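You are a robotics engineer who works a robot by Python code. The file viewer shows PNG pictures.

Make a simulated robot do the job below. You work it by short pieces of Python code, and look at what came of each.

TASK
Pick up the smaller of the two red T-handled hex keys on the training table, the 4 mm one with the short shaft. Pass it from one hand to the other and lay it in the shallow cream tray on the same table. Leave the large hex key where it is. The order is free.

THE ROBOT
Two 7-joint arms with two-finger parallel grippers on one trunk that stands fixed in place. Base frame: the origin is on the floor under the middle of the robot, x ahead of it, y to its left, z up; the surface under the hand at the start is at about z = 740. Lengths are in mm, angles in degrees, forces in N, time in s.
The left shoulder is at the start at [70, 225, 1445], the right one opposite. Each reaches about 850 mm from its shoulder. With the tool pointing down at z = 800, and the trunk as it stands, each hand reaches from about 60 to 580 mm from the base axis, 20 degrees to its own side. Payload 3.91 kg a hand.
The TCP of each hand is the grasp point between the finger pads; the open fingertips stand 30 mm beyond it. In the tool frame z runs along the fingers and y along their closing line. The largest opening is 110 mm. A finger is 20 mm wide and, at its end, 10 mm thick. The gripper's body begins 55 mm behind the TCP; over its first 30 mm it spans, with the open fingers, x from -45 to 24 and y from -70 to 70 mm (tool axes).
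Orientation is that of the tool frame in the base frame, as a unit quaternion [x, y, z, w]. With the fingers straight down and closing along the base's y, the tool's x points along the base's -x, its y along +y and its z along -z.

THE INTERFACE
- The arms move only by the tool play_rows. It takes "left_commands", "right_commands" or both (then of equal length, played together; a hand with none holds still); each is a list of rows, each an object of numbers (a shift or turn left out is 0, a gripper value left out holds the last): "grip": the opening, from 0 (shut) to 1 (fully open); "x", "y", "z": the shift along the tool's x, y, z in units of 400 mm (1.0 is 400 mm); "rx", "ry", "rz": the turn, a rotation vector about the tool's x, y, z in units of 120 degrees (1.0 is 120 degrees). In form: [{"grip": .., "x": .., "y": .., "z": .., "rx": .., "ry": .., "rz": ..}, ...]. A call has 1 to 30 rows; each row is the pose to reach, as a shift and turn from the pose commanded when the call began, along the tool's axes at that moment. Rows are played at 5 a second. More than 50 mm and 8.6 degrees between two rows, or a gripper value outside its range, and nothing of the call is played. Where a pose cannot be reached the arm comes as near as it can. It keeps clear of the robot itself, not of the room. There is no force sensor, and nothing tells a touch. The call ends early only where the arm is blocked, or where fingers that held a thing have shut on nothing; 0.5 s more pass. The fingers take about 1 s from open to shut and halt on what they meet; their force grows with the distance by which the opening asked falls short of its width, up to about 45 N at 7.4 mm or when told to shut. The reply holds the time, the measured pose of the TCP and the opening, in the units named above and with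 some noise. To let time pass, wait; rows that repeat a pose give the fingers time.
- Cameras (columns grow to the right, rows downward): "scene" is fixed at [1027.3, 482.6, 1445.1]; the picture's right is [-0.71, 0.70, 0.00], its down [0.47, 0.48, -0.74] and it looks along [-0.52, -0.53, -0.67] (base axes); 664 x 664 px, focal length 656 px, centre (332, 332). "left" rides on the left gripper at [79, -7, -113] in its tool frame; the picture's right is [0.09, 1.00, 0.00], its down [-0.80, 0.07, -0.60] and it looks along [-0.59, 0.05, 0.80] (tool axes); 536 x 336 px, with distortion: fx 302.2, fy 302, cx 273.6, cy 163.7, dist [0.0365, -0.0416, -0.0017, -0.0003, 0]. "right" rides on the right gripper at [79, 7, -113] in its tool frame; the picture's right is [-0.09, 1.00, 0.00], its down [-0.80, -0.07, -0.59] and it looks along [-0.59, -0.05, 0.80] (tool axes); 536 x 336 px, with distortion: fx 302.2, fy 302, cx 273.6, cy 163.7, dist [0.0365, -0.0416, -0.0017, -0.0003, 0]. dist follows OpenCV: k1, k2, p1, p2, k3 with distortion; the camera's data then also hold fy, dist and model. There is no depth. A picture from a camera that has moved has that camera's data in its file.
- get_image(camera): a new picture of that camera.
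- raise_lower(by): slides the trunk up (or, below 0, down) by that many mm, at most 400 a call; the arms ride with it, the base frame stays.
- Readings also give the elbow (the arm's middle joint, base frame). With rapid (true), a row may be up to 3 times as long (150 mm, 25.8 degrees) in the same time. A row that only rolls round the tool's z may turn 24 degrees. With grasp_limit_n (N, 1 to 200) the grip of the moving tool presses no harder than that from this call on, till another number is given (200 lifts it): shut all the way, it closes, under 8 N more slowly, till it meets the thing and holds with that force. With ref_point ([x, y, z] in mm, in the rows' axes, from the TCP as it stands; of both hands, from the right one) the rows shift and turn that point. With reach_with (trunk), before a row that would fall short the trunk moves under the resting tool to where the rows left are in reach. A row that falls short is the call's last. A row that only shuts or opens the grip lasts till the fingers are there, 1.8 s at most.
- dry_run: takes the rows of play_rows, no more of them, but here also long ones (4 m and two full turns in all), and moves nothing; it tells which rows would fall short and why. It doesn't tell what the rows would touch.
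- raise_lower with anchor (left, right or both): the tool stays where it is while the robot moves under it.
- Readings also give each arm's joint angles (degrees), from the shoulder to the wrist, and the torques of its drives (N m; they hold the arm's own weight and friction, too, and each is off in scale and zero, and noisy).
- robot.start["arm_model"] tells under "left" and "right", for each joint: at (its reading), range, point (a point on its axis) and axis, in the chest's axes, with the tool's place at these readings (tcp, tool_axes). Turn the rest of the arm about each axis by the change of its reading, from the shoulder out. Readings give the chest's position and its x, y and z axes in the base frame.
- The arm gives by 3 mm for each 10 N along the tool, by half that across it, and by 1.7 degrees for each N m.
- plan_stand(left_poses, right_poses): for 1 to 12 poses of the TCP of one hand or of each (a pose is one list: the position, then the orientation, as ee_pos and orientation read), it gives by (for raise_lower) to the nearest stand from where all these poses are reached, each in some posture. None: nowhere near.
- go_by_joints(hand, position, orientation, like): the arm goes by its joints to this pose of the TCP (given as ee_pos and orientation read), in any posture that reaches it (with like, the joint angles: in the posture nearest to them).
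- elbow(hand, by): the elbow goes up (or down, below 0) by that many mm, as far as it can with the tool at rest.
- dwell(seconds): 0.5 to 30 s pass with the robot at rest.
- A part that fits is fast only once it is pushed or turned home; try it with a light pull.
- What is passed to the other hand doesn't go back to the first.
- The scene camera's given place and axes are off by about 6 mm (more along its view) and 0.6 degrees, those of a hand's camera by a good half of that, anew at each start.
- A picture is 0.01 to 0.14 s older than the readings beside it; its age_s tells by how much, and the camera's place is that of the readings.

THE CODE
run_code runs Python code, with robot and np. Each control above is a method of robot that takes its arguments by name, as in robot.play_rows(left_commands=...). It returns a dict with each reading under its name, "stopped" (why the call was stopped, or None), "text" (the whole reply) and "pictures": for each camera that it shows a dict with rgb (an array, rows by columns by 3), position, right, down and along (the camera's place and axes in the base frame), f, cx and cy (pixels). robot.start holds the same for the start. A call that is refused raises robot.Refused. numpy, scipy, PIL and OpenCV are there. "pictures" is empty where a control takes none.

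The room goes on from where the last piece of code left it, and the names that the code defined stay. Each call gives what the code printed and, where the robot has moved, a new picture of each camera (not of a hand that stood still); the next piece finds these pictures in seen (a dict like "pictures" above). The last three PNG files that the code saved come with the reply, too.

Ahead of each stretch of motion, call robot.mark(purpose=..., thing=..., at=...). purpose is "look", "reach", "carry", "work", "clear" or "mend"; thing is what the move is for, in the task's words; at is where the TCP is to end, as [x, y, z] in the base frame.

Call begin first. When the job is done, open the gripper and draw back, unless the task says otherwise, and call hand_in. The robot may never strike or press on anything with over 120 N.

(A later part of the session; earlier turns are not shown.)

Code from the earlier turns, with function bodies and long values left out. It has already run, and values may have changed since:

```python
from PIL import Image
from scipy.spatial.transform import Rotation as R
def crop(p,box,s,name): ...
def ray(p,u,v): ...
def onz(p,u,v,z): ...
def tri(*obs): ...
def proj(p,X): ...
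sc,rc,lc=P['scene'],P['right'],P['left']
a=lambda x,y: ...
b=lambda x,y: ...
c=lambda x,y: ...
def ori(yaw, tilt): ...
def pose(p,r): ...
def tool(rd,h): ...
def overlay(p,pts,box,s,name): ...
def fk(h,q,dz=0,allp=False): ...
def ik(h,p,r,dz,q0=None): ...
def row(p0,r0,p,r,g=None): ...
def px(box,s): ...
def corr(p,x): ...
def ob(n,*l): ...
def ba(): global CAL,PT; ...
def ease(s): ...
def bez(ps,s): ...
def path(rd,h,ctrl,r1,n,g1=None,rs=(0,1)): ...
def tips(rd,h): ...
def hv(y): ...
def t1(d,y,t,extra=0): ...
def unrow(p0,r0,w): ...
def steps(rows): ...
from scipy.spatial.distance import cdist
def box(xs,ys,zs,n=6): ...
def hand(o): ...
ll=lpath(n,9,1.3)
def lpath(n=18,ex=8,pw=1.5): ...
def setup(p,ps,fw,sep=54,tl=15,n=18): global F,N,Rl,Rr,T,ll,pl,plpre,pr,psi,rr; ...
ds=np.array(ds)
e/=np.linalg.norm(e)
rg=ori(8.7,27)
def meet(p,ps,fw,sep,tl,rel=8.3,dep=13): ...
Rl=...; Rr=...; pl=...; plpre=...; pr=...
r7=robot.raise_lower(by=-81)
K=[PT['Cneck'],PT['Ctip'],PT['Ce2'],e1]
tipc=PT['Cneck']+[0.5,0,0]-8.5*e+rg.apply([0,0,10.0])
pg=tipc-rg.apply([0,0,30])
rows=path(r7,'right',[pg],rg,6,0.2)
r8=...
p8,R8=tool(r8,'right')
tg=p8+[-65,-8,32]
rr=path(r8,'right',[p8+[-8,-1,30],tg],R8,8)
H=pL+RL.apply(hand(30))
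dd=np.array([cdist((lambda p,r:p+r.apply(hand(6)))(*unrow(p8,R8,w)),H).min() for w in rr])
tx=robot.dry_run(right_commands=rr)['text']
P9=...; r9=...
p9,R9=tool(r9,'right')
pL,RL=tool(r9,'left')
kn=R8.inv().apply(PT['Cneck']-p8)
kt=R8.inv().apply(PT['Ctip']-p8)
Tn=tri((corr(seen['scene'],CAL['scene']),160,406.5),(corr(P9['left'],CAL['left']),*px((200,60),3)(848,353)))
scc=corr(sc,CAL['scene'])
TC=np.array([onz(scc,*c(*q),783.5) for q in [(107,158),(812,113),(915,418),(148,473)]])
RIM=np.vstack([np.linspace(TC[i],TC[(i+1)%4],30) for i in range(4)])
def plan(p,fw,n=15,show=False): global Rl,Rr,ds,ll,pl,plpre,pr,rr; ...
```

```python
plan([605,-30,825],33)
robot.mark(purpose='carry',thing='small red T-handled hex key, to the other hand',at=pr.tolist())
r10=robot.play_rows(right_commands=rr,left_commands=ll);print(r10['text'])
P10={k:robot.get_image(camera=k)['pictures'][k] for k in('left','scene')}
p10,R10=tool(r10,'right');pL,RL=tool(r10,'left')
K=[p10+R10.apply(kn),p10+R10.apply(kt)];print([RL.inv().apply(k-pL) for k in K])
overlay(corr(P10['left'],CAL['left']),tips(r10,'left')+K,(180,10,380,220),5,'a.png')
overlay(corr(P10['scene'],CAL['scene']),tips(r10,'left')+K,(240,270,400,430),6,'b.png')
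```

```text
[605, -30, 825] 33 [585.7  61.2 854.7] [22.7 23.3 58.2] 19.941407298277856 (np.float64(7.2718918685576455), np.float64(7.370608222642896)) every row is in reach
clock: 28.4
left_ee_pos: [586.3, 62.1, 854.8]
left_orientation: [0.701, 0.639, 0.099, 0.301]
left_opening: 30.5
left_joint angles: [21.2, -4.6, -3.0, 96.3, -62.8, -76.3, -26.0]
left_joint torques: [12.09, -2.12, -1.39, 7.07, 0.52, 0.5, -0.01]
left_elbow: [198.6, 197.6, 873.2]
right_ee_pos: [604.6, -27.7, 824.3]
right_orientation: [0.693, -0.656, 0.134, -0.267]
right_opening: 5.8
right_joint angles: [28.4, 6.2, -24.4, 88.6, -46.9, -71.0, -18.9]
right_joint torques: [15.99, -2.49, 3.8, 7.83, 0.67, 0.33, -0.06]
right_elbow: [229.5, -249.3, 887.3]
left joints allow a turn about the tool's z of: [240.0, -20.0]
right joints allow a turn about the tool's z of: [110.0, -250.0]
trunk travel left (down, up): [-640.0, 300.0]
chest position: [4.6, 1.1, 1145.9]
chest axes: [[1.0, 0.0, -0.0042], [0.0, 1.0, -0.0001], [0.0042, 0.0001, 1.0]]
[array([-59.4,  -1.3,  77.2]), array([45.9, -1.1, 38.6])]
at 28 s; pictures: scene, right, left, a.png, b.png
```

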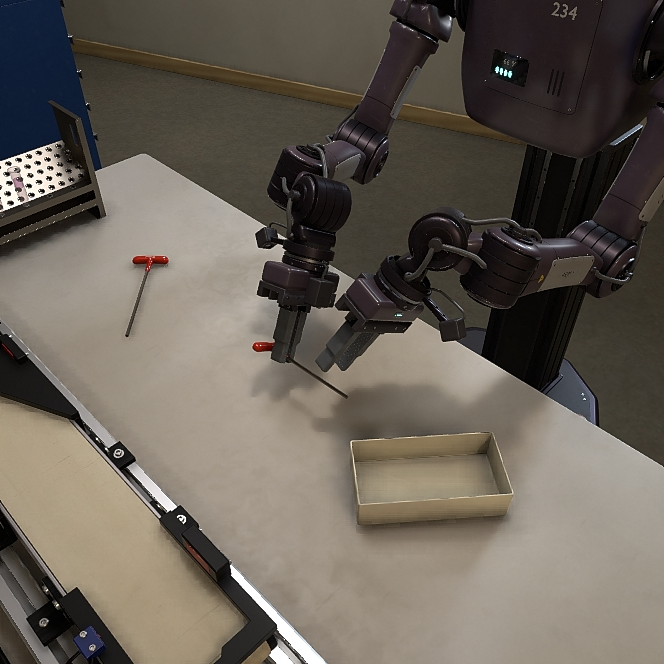

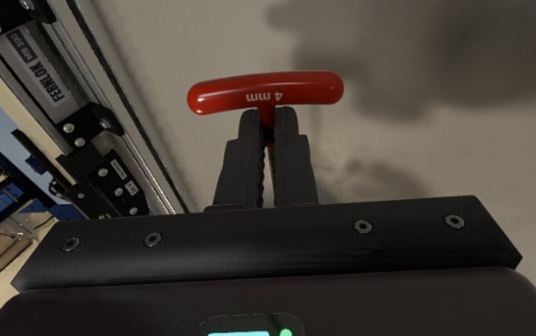

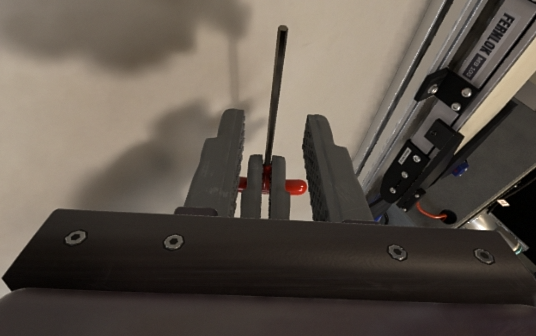

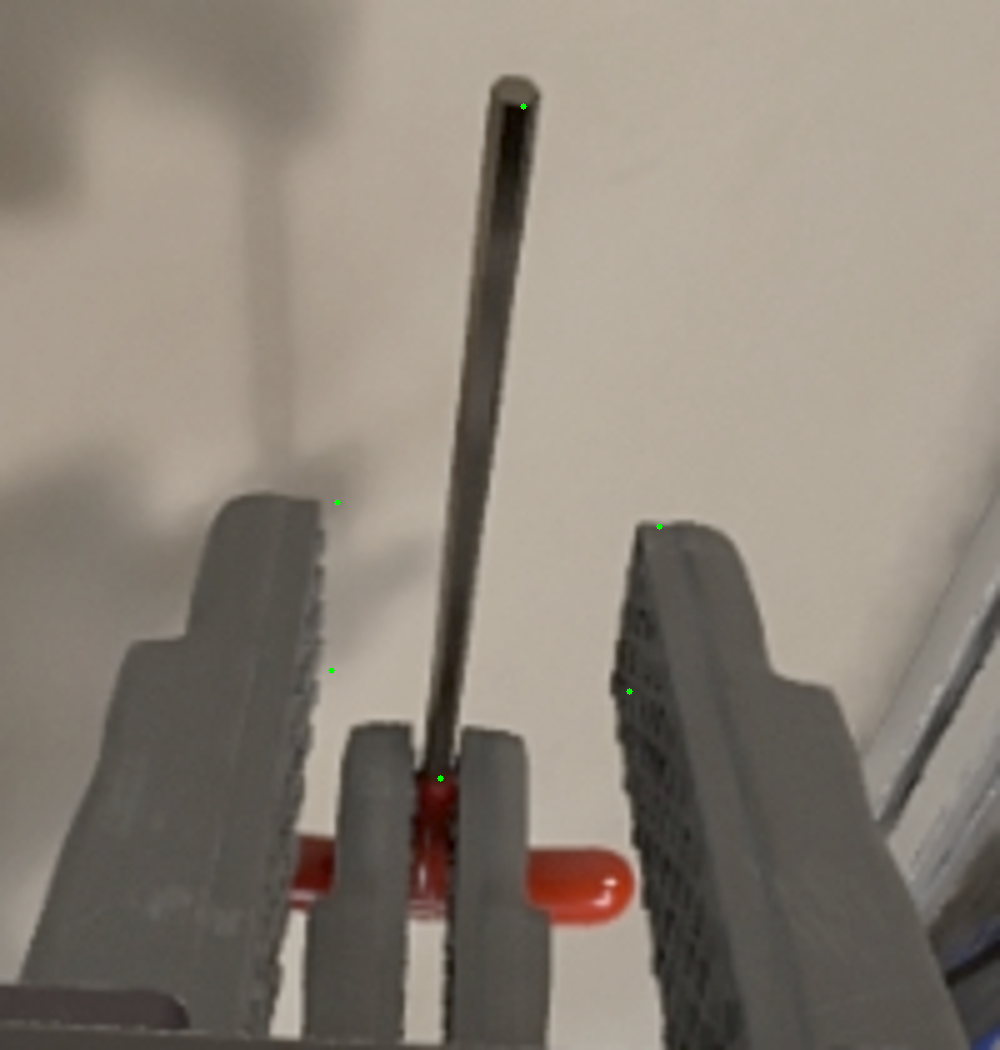

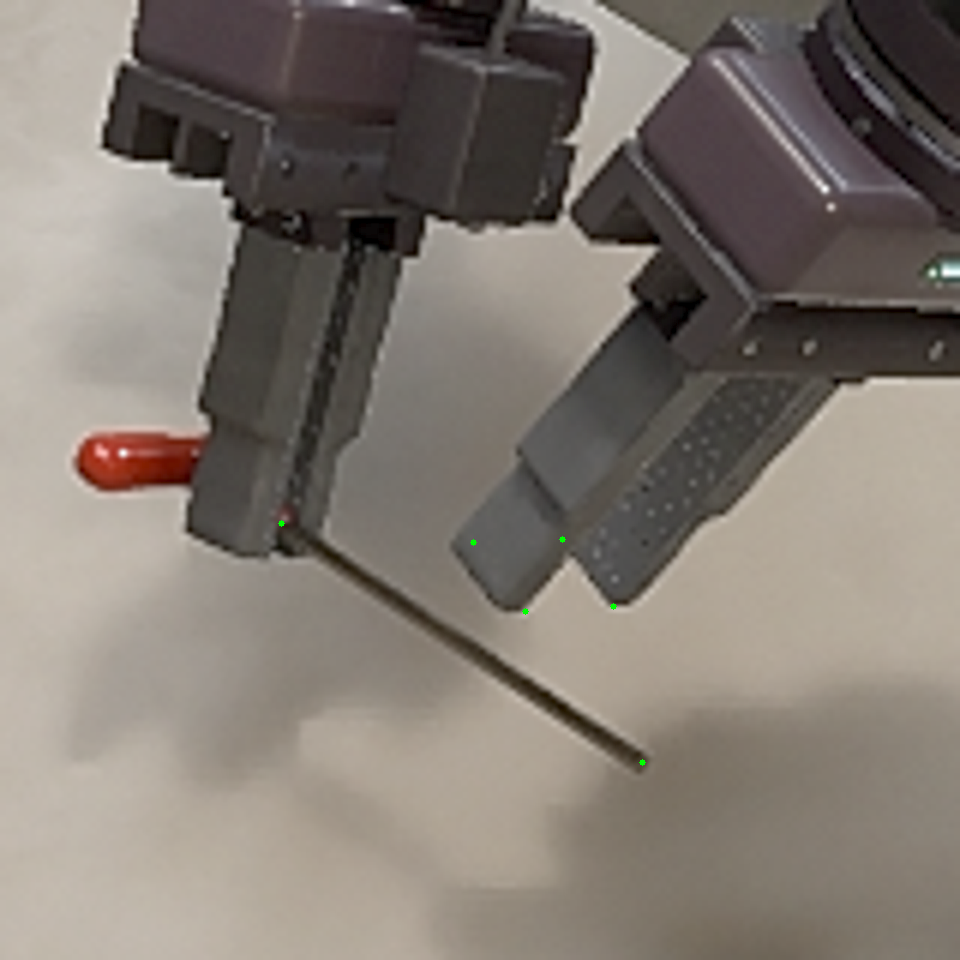

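```python
tg=pL+RL.apply([1,-0.4,38])
ll=path(r10,'left',[tg],RL,5,0.18);ll.append(dict(ll[-1],grip=0.0))
tx=robot.dry_run(left_commands=ll)['text'];print(tx)
if 'every' in tx:
    robot.mark(purpose='reach',thing='shaft of the small hex key in the right hand',at=tg.tolist())
    r11=robot.play_rows(left_commands=ll,grasp_limit_n=20);print(r11['text'])
    P11={k:robot.get_image(camera=k)['pictures'][k] for k in('left','scene','right')}
    overlay(P11['left'],[],(180,10,380,220),5,'a.png')
    overlay(corr(P11['scene'],CAL['scene']),tips(r11,'left')+K,(240,270,400,430),6,'b.png')
```

```text
every row is in reach
clock: 31.1
left_ee_pos: [606.3, 51.3, 822.6]
left_orientation: [0.7, 0.64, 0.101, 0.301]
left_opening: 3.1
left_joint angles: [23.1, 3.0, -12.9, 90.2, -50.2, -67.6, -28.1]
left_joint torques: [12.11, -2.29, -0.69, 7.87, 0.24, 0.62, -0.01]
left_elbow: [207.7, 234.3, 877.3]
right_ee_pos: [604.3, -27.4, 823.9]
right_orientation: [0.694, -0.656, 0.133, -0.266]
right_opening: 5.8
right_joint angles: [28.4, 6.1, -24.3, 88.5, -47.1, -71.0, -19.0]
right_joint torques: [16.73, -1.85, 3.4, 8.49, 1.04, 0.58, 0.06]
right_elbow: [229.5, -249.3, 887.3]
left joints allow a turn about the tool's z of: [240.0, -50.0]
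trunk travel left (down, up): [-640.0, 300.0]
chest position: [4.7, 1.1, 1145.9]
chest axes: [[1.0, 0.0, -0.0043], [0.0, 1.0, -0.0001], [0.0043, 0.0001, 1.0]]
at 31 s; pictures: scene, left, a.png, b.png
```

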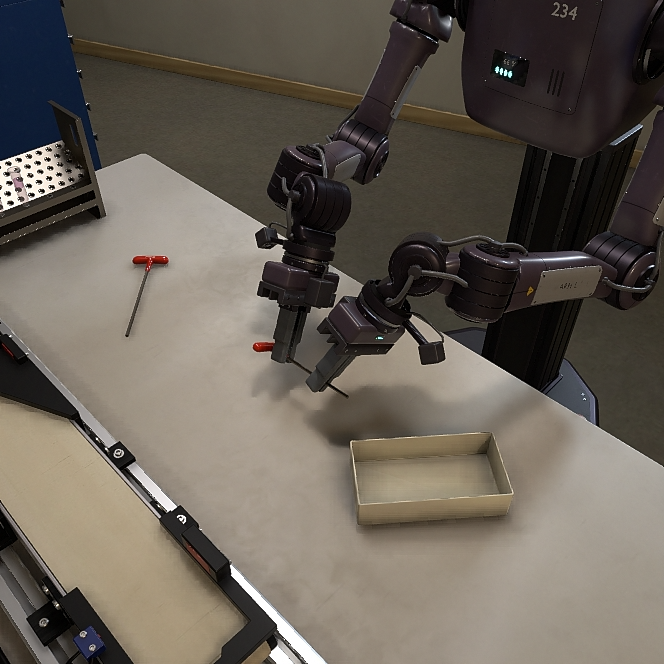

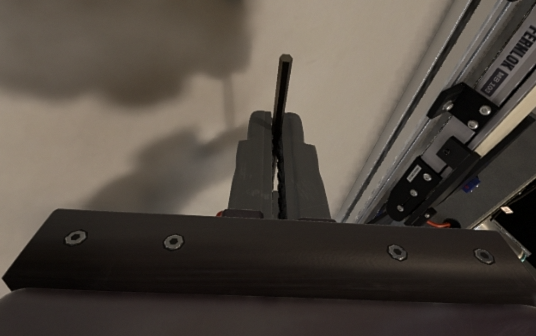

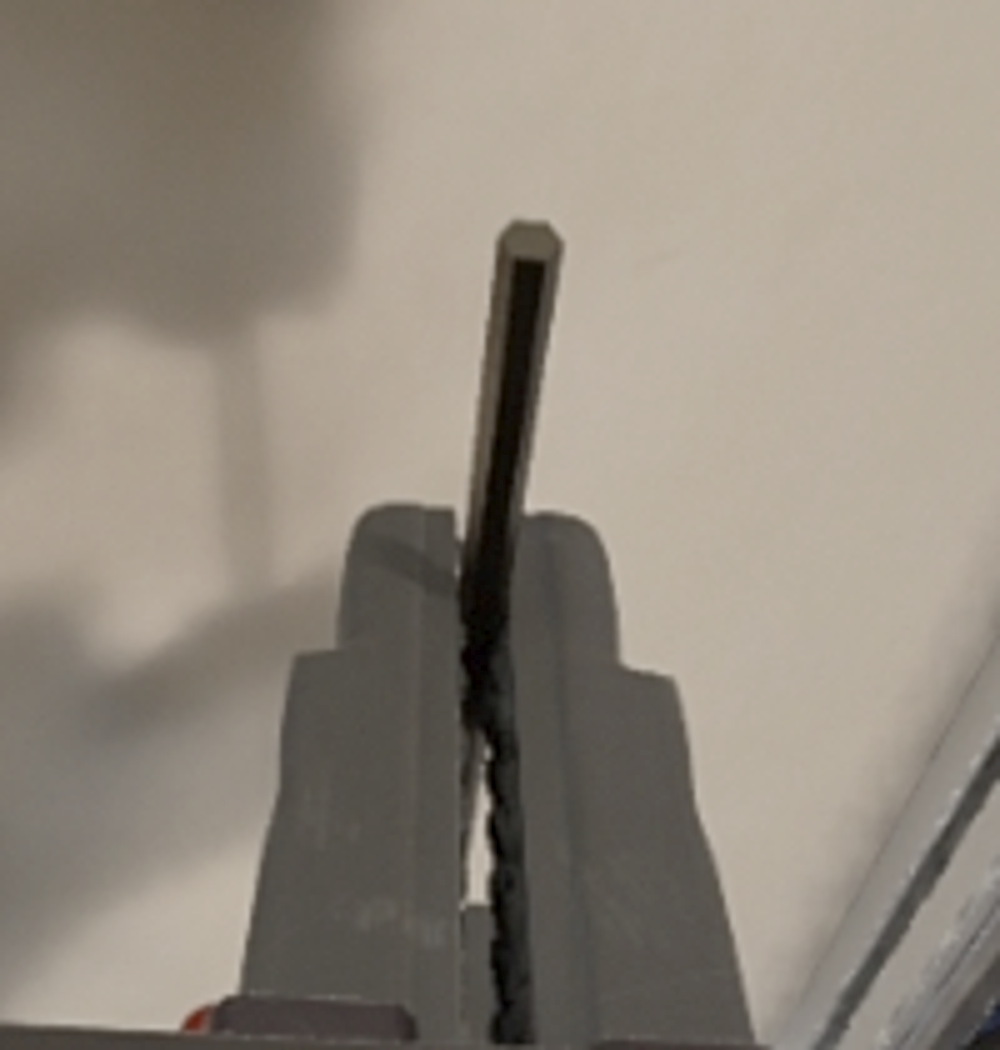

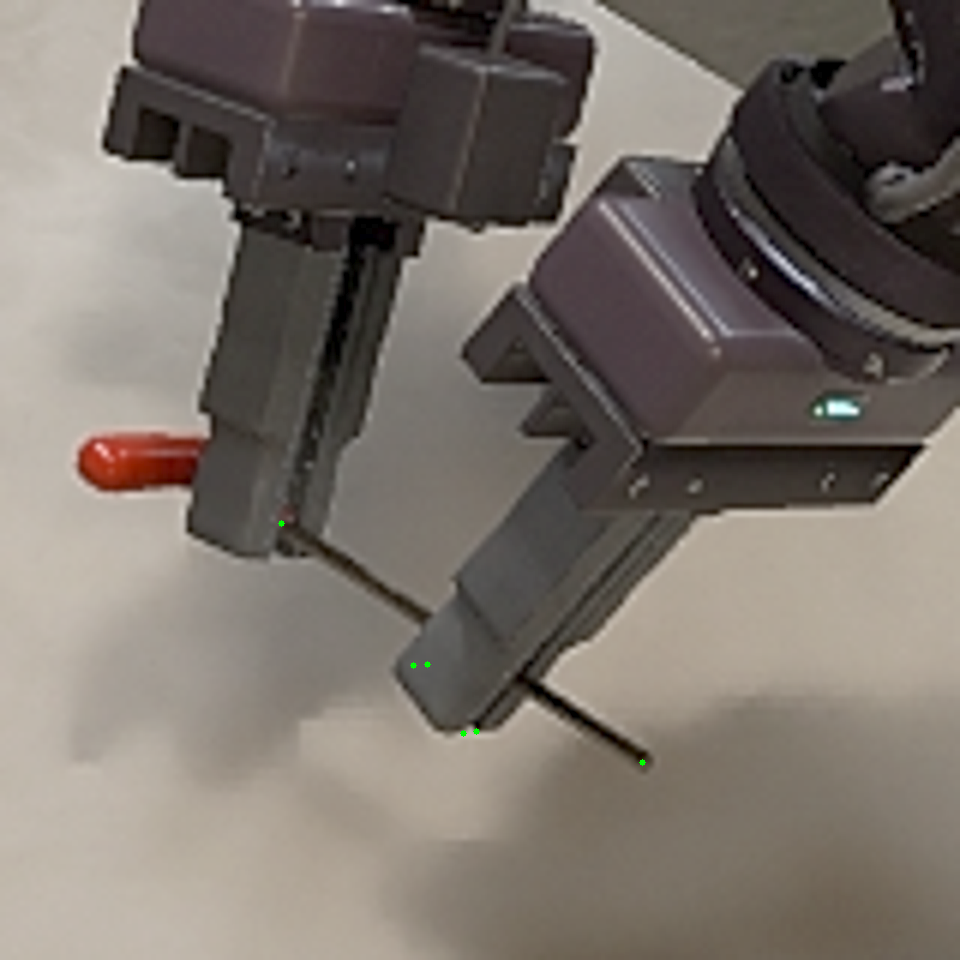

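```python
p11,R11=tool(r11,'right')
tg=p11+[-50,-95,65]
rr=[row(p11,R11,p11,R11,0.28)]+[dict(w,grip=0.28) for w in path(r11,'right',[p11+R11.apply([0,0,-45]),p11+R11.apply([10,0,-75]),tg],R11,8)]
tx=robot.dry_run(right_commands=rr)['text'];print(tx)
if 'every' in tx:
    robot.mark(purpose='clear',thing='small hex key, now in the left hand',at=tg.tolist())
    r12=robot.play_rows(right_commands=rr);print(r12['text'])
    P12={k:robot.get_image(camera=k)['pictures'][k] for k in('left','scene','right')}
    overlay(P12['left'],[],(180,10,380,220),5,'a.png')
    overlay(corr(P12['scene'],CAL['scene']),tips(r12,'left')+K,(240,320,370,410),8,'b.png')
```

```text
every row is in reach
clock: 35.7
left_ee_pos: [606.0, 50.8, 822.5]
left_orientation: [0.7, 0.64, 0.102, 0.3]
left_opening: 3.3
left_joint angles: [23.1, 2.9, -12.8, 90.3, -50.5, -67.8, -28.0]
left_joint torques: [13.16, -1.77, 0.08, 7.87, 0.49, 0.52, 0.01]
left_elbow: [207.7, 234.3, 877.3]
right_ee_pos: [557.0, -126.2, 888.6]
right_orientation: [0.694, -0.656, 0.132, -0.266]
right_opening: 30.9
right_joint angles: [71.0, 47.3, -72.4, 108.6, -66.6, -31.1, 45.2]
right_joint torques: [16.26, 1.04, 9.4, 1.46, 0.91, -0.28, 0.03]
right_elbow: [278.4, -432.6, 1079.5]
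right joints allow a turn about the tool's z of: [140.0, -230.0]
trunk travel left (down, up): [-640.0, 300.0]
chest position: [4.6, -0.7, 1145.1]
chest axes: [[1.0, 0.0, -0.0043], [0.0, 1.0, 0.0006], [0.0043, -0.0006, 1.0]]
at 36 s; pictures: scene, right, a.png, b.png
```

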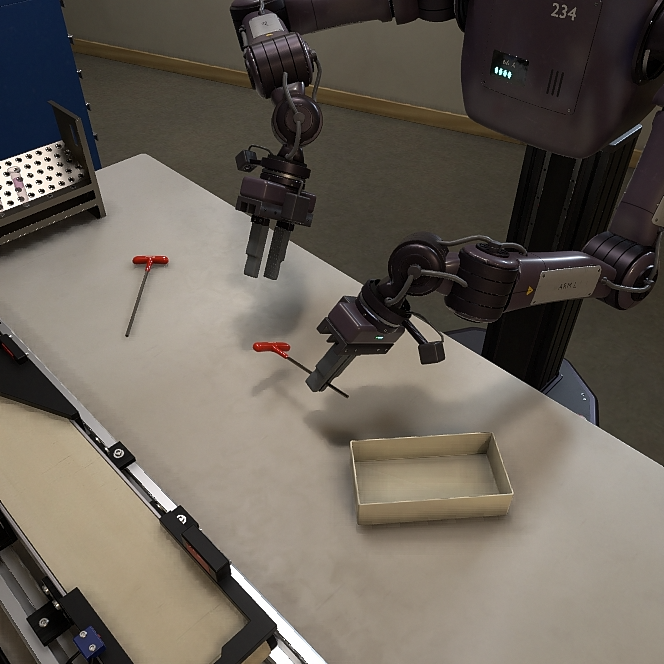

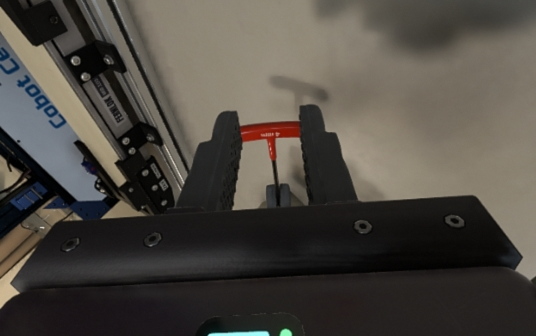

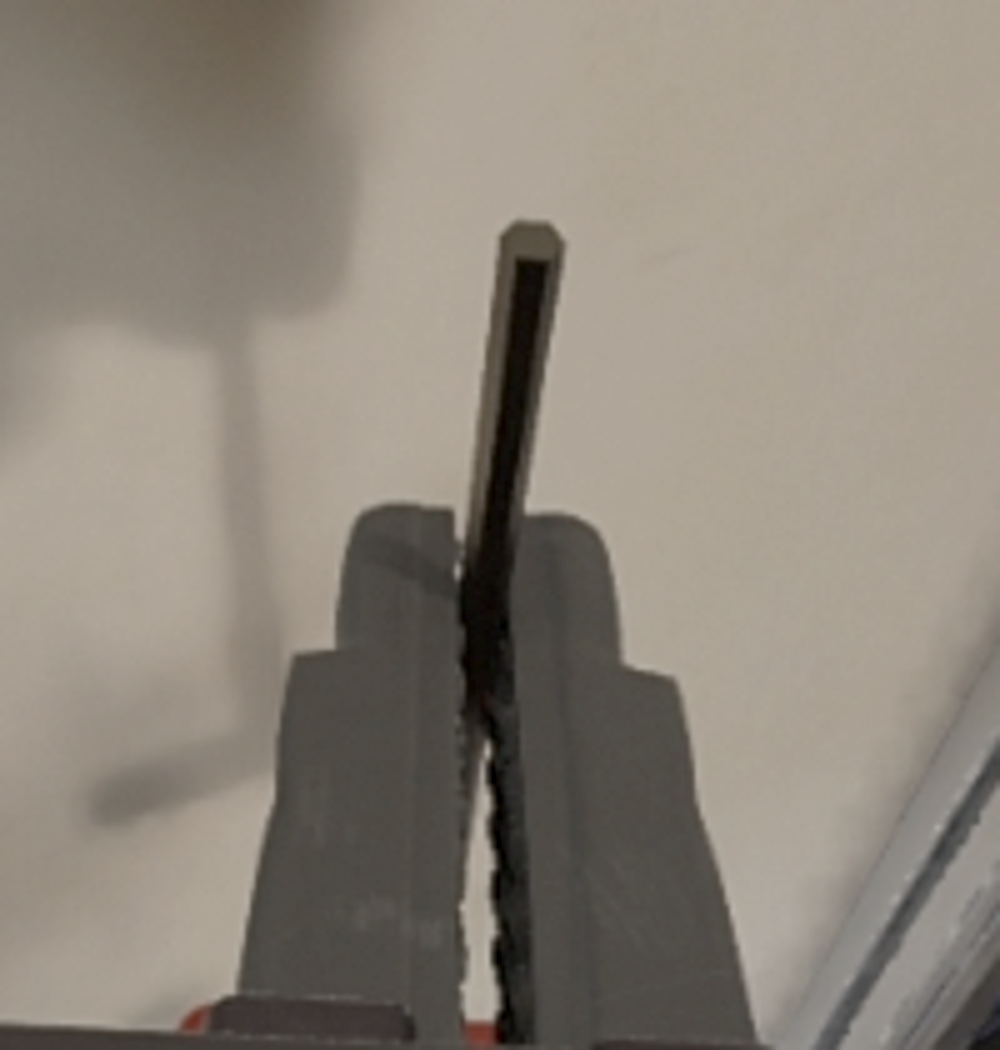

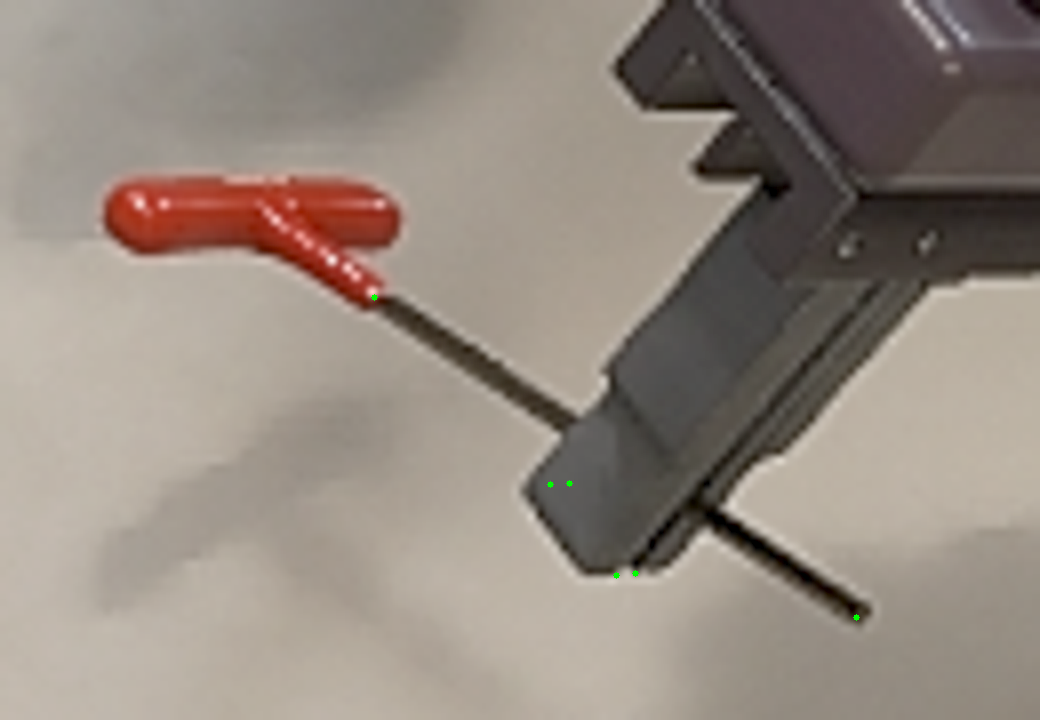

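```python
pL,RL=tool(r12,'left')
ln=RL.inv().apply(K[0]-pL);lt=RL.inv().apply(K[1]-pL);print(ln,lt)
f=px((240,320),8)
X=tri((corr(P12['scene'],CAL['scene']),*f(863,613)),(corr(P12['left'],CAL['left']),*px((180,10),5)(532,240)));print(X,RL.inv().apply(X[0]-pL))
ln[1]=lt[1]=0;le=(lt-ln)/np.linalg.norm(lt-ln);lh=ln-32*le;lmid=(ln-41*le+lt)/2
KEY=np.vstack([np.linspace(lh,lt,25),np.linspace(lh+[0,-29,0],lh+[0,29,0],12)])
print('handle ends pred',proj(corr(P12['scene'],CAL['scene']),pL+RL.apply(KEY[[25,-1]])),f(142,217),f(367,216))
tc=TC.mean(0);ax=(TC[1]+TC[2]-TC[0]-TC[3]);ty=np.degrees(np.arctan2(ax[1],ax[0]))-180;print(tc,ty)
Rp=ori(ty,14);pp=tc-Rp.apply(lmid);pp[2]=742.5+7-Rp.apply(lh)[2];print(pp,'corner',pp+Rp.apply([10,0,30]))
pa=pp+[0,0,56]
ll=path(r12,'left',[pL+[0,25,25],pa+[0,-25,20],pa],Rp,15)
dd=np.array([(lambda p,r:(cdist(p+r.apply(KEY),RIM).min(),cdist(p+r.apply(hand(4)),RIM).min()))(*unrow(pL,RL,w)) for w in ll]);print(dd.T,steps(ll))
tx=robot.dry_run(left_commands=ll+[row(pL,RL,pp,Rp)])['text'];print(tx)
if 'every' in tx and dd.min()>17:
    robot.mark(purpose='carry',thing='small hex key, to the shallow cream tray',at=pa.tolist())
    r13=robot.play_rows(left_commands=ll);print(r13['text'])
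    P13={k:robot.get_image(camera=k)['pictures'][k] for k in('left','scene','right')}
    p13,R13=tool(r13,'left');KK=list(p13+R13.apply(KEY[[24,25,-1]]))
    overlay(corr(P13['left'],CAL['left']),list(TC)+KK+tips(r13,'left'),(0,0,536,240),3,'a.png')
    overlay(corr(P13['scene'],CAL['scene']),list(TC)+KK,(335,390,530,535),6,'b.png')
```

```text
[-60.   -0.2  37.3] [45.6  0.1 -0.5]
(array([611.4,  94.7, 811.6]), [0.0, 0.0]) [45.5 -1.5 -1.1]
handle ends pred [[283.9 346.1]
 [256.2 346.3]] (257.25, 346.625) (285.375, 346.5)
[604.2 225.8 783.5] -40.009584541375375
[579.8 246.3 774.4] corner [578.  247.8 742.9]
[[56.9 56.2 54.8 52.4 49.5 47.  45.9 46.  44.8 41.1 35.5 30.9 27.7 27.3
  27.6]
 [81.6 76.5 68.7 58.3 47.4 39.6 34.3 30.  26.6 25.  26.7 29.4 31.5 32.8
  33.2]] (np.float64(22.793934086307395), np.float64(5.321223394435367))
every row is in reach
clock: 41.4
left_ee_pos: [580.0, 246.3, 831.5]
left_orientation: [0.341, 0.932, -0.042, 0.114]
left_opening: 3.3
left_joint angles: [83.2, 48.2, -89.8, 82.6, -70.4, -2.4, 83.2]
left_joint torques: [15.86, 0.46, 6.6, -0.44, 0.39, 0.16, 0.01]
left_elbow: [281.1, 434.5, 1119.5]
right_ee_pos: [555.7, -122.9, 889.8]
right_orientation: [0.694, -0.656, 0.133, -0.266]
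right_opening: 30.9
right_joint angles: [72.0, 47.4, -73.6, 108.7, -66.2, -30.8, 45.7]
right_joint torques: [15.6, 1.6, 9.52, 1.81, 1.0, -0.24, -0.02]
right_elbow: [277.3, -434.6, 1079.5]
left joints allow a turn about the tool's z of: [270.0, -90.0]
trunk travel left (down, up): [-640.0, 300.0]
chest position: [5.1, -1.0, 1143.9]
chest axes: [[1.0, 0.0, -0.0046], [0.0, 1.0, -0.0003], [0.0046, 0.0003, 1.0]]
at 41 s; pictures: scene, left, a.png, b.png
```

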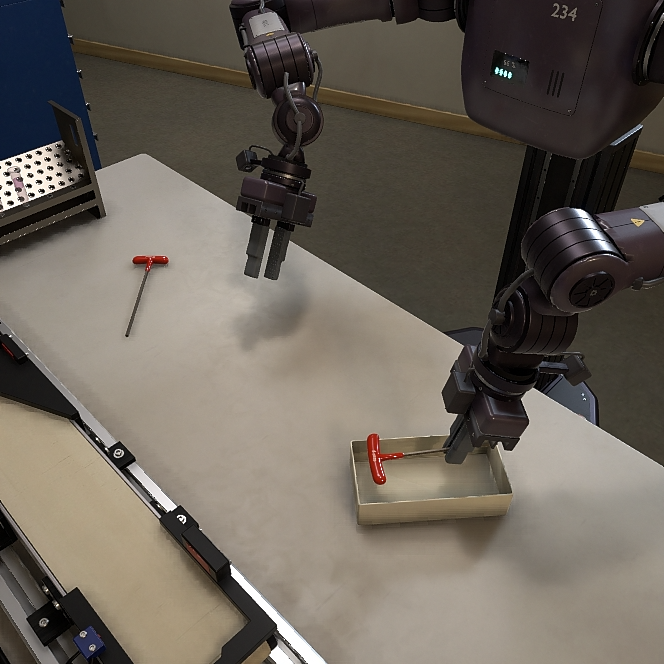

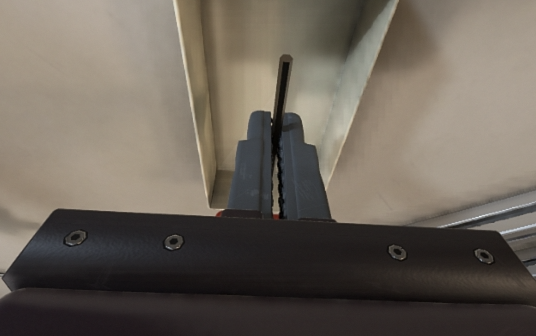

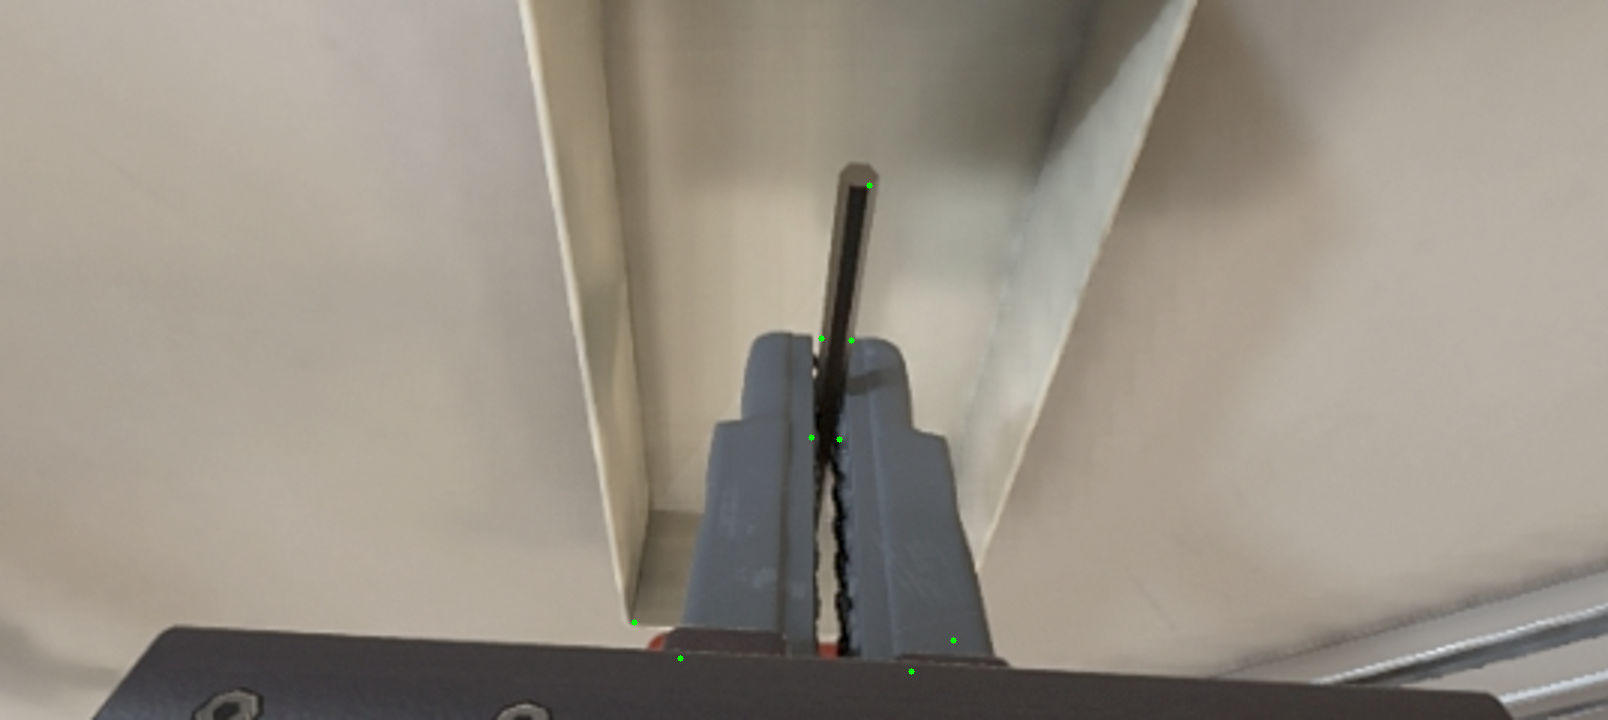

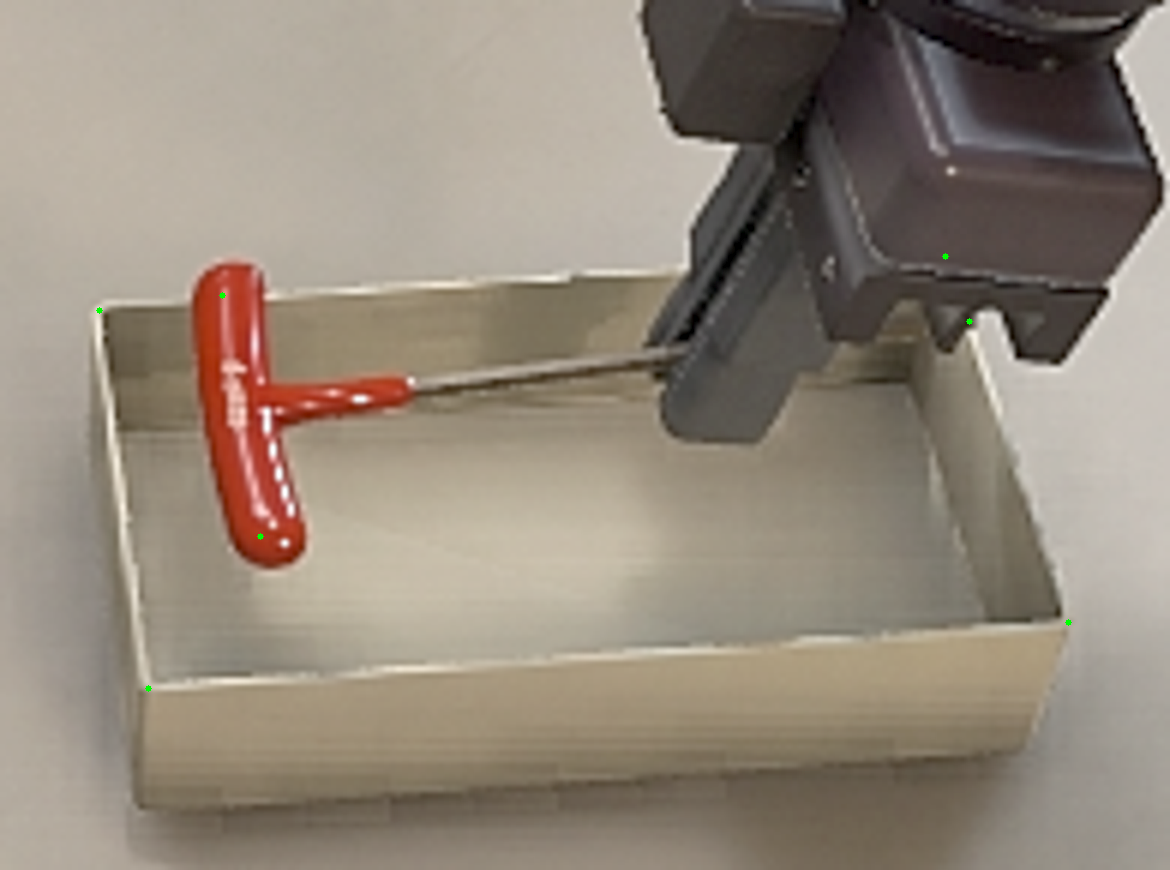

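```python
L=corr(P13['left'],CAL['left']);Sx=corr(P13['scene'],CAL['scene']);f=px((0,0),3);g=px((335,390),6)
print('rim corner',tri((L,*f(630,623)),(Sx,*g(98,311))))
print('floor corner',tri((L,*f(650,511)),(Sx,*g(112,431))))
Rt=R.from_euler('z',ty,degrees=True)
loc=lambda X:Rt.inv().apply(X-tc*[1,1,0])
for uv in[(525,0),(578,350),(628,620),(1195,5),(1085,290),(980,562)]:print('rim',loc(onz(L,*f(*uv),783.5)))
for uv in[(603,20),(650,511),(1080,60),(965,430)]:print('floor',loc(onz(L,*f(*uv),742.5)))
for uv in[(125,431),(905,381)]:print('floor s',loc(onz(Sx,*g(*uv),742.5)))
print([loc(k) for k in KK],loc(p13))
```

```text
rim corner (array([643.5, 132.4, 783.3]), [0.7, 0.7])
floor corner (array([641.7, 135.6, 744.9]), [1.6, 1.6])
rim [-76.9 -47.7 783.5]
rim [-11.9 -48.6 783.5]
rim [ 89.1 -47.3 783.5]
rim [-84.5  45.4 783.5]
rim [-35.4  45.2 783.5]
rim [ 50.7  44.8 783.5]
floor [-56.7 -45.8 742.5]
floor [ 91.4 -47.  742.5]
floor [-57.4  44.2 742.5]
floor [ 45.3  43.3 742.5]
floor s [ 83.2 -44.5 742.5]
floor s [-87.9 -44.  742.5]
[array([-76.1,   0.3, 821. ]), array([ 67.2, -29.2, 806.5]), array([ 67.4,  28.8, 806.5])] [-31.8   0.1 831.5]
at 41 s; pictures: none, as the robot has not moved
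```

```python
tg=p13+[0,0,-57]
ll=path(r13,'left',[tg],R13,7)
tx=robot.dry_run(left_commands=ll)['text'];print(tx)
if 'every' in tx:
    robot.mark(purpose='carry',thing='small hex key, into the shallow cream tray',at=tg.tolist())
    r14=robot.play_rows(left_commands=ll);print(r14['text'])
    P14={k:robot.get_image(camera=k)['pictures'][k] for k in('left','scene')}
    p14,R14=tool(r14,'left');KK=list(p14+R14.apply(KEY[[24,25,-1]]));print(KK)
    overlay(P14['left'],[],(0,0,536,240),3,'a.png')
    overlay(corr(P14['scene'],CAL['scene']),list(TC)+KK,(335,390,530,535),6,'b.png')
```

```text
every row is in reach
clock: 43.1
left_ee_pos: [582.2, 246.0, 775.7]
left_orientation: [0.341, 0.932, -0.043, 0.114]
left_opening: 3.3
left_joint angles: [77.5, 45.9, -91.3, 78.0, -64.0, -4.2, 80.1]
left_joint torques: [14.98, 1.82, 5.82, 0.41, 0.34, -0.02, -0.02]
left_elbow: [287.7, 426.0, 1097.1]
right_ee_pos: [555.6, -123.0, 889.9]
right_orientation: [0.694, -0.656, 0.133, -0.266]
right_opening: 30.9
right_joint angles: [72.0, 47.4, -73.6, 108.7, -66.2, -30.8, 45.7]
right_joint torques: [15.65, 1.59, 9.54, 1.64, 1.05, -0.25, -0.05]
right_elbow: [277.1, -433.8, 1081.0]
left joints allow a turn about the tool's z of: [270.0, -100.0]
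trunk travel left (down, up): [-640.0, 300.0]
chest position: [4.9, -1.1, 1143.9]
chest axes: [[1.0, 0.0, -0.0045], [0.0, 1.0, -0.0002], [0.0045, 0.0002, 1.0]]
[array([548.3, 274.6, 765.2]), array([639.1, 159.8, 750.9]), array([676.6, 204.1, 750.7])]
at 43 s; pictures: scene, left, a.png, b.png
```

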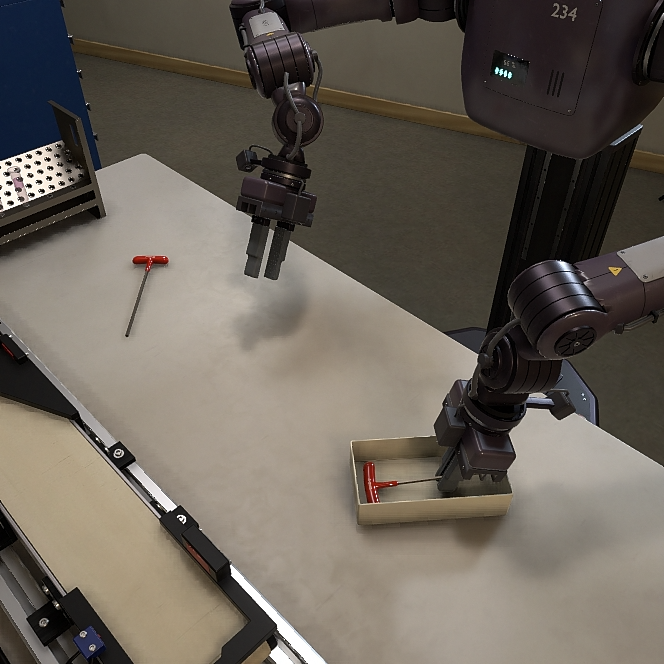

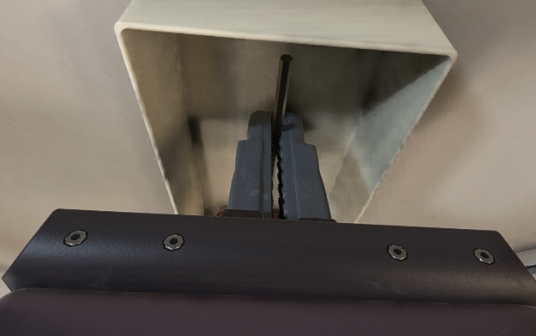

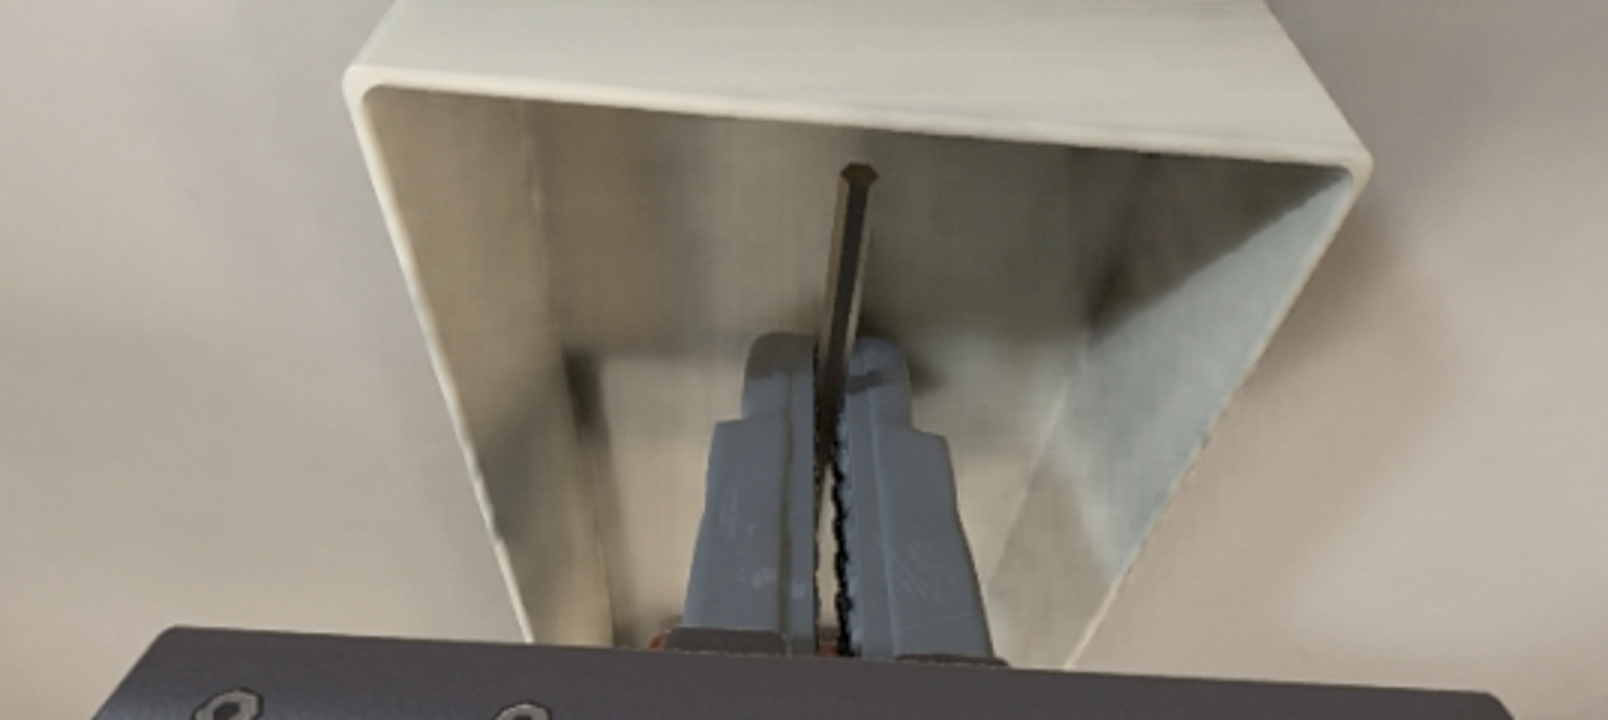

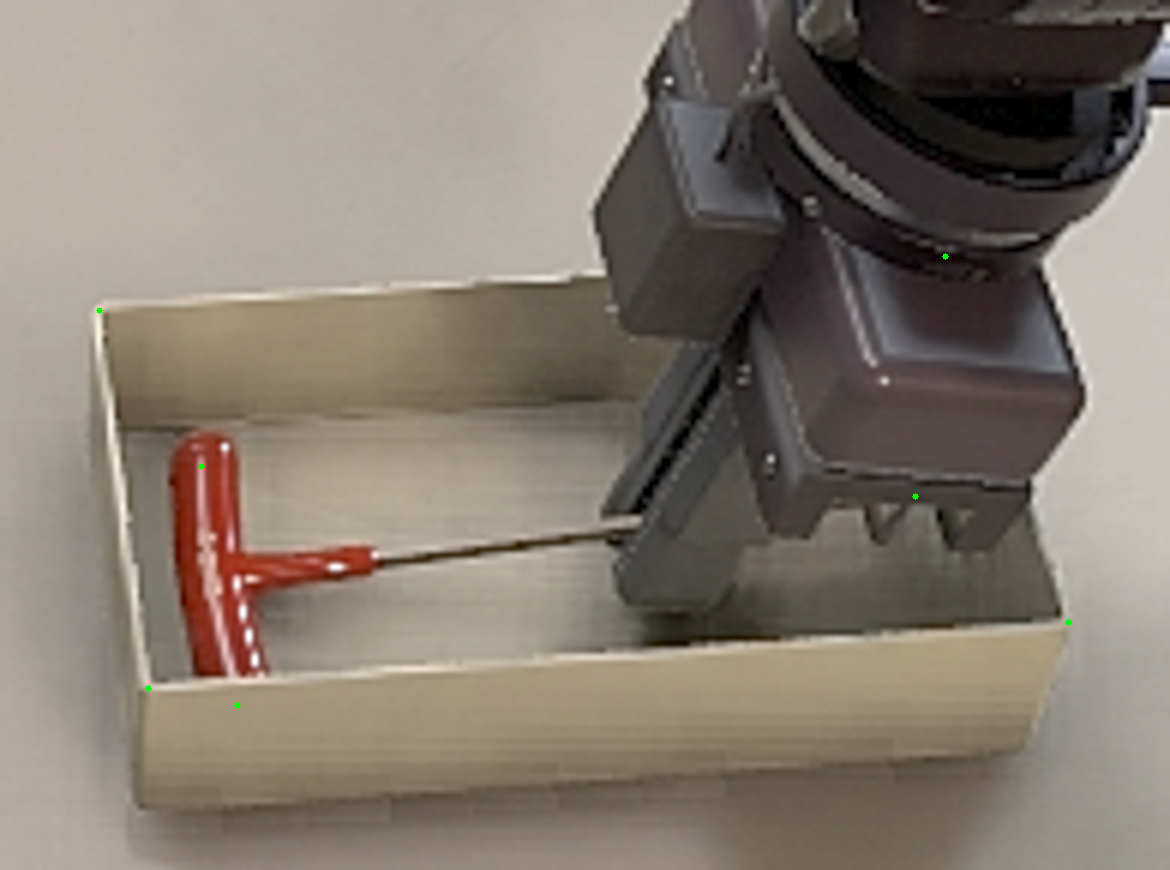

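```python
tg=p14+[-35,28,115]
ll=[row(p14,R14,p14+[0,0,-1.5],R14,0.26)]+[dict(w,grip=0.26) for w in path(r14,'left',[p14+[-3,3,70],tg],R14,8)]
for w,gv in zip(ll[-3:],(0.4,0.55,0.7)):w['grip']=gv
tx=robot.dry_run(left_commands=ll)['text'];print(tx)
if 'every' in tx:
    robot.mark(purpose='clear',thing='small hex key in the shallow cream tray',at=tg.tolist())
    r15=robot.play_rows(left_commands=ll);print(r15['text'])
    P15={k:robot.get_image(camera=k)['pictures'][k] for k in('left','scene')}
    overlay(corr(P15['scene'],CAL['scene']),list(TC),(335,390,530,535),6,'b.png')
    Image.fromarray(np.hstack([sc['rgb'][90:664,0:340],P15['scene']['rgb'][90:664,0:340]])).resize((1360,1148),Image.BICUBIC).save('a.png')
```

```text
every row is in reach
clock: 45.4
left_ee_pos: [544.2, 276.5, 889.1]
left_orientation: [0.341, 0.932, -0.044, 0.115]
left_opening: 77.2
left_joint angles: [93.6, 57.7, -93.9, 94.1, -74.7, 2.6, 86.9]
left_joint torques: [13.34, -0.95, 6.63, -1.08, 0.41, 0.03, -0.03]
left_elbow: [248.3, 470.6, 1151.7]
right_ee_pos: [555.8, -122.8, 890.0]
right_orientation: [0.694, -0.656, 0.133, -0.266]
right_opening: 30.9
right_joint angles: [72.0, 47.4, -73.5, 108.6, -66.3, -30.7, 45.7]
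right_joint torques: [15.48, 1.06, 9.4, 1.76, 1.09, -0.31, -0.01]
right_elbow: [278.4, -432.9, 1083.0]
left joints allow a turn about the tool's z of: [270.0, -90.0]
trunk travel left (down, up): [-640.0, 300.0]
chest position: [4.3, 0.4, 1143.6]
chest axes: [[1.0, 0.0, -0.0044], [0.0, 1.0, -0.0005], [0.0044, 0.0005, 1.0]]
at 45 s; pictures: scene, left, b.png, a.png
```

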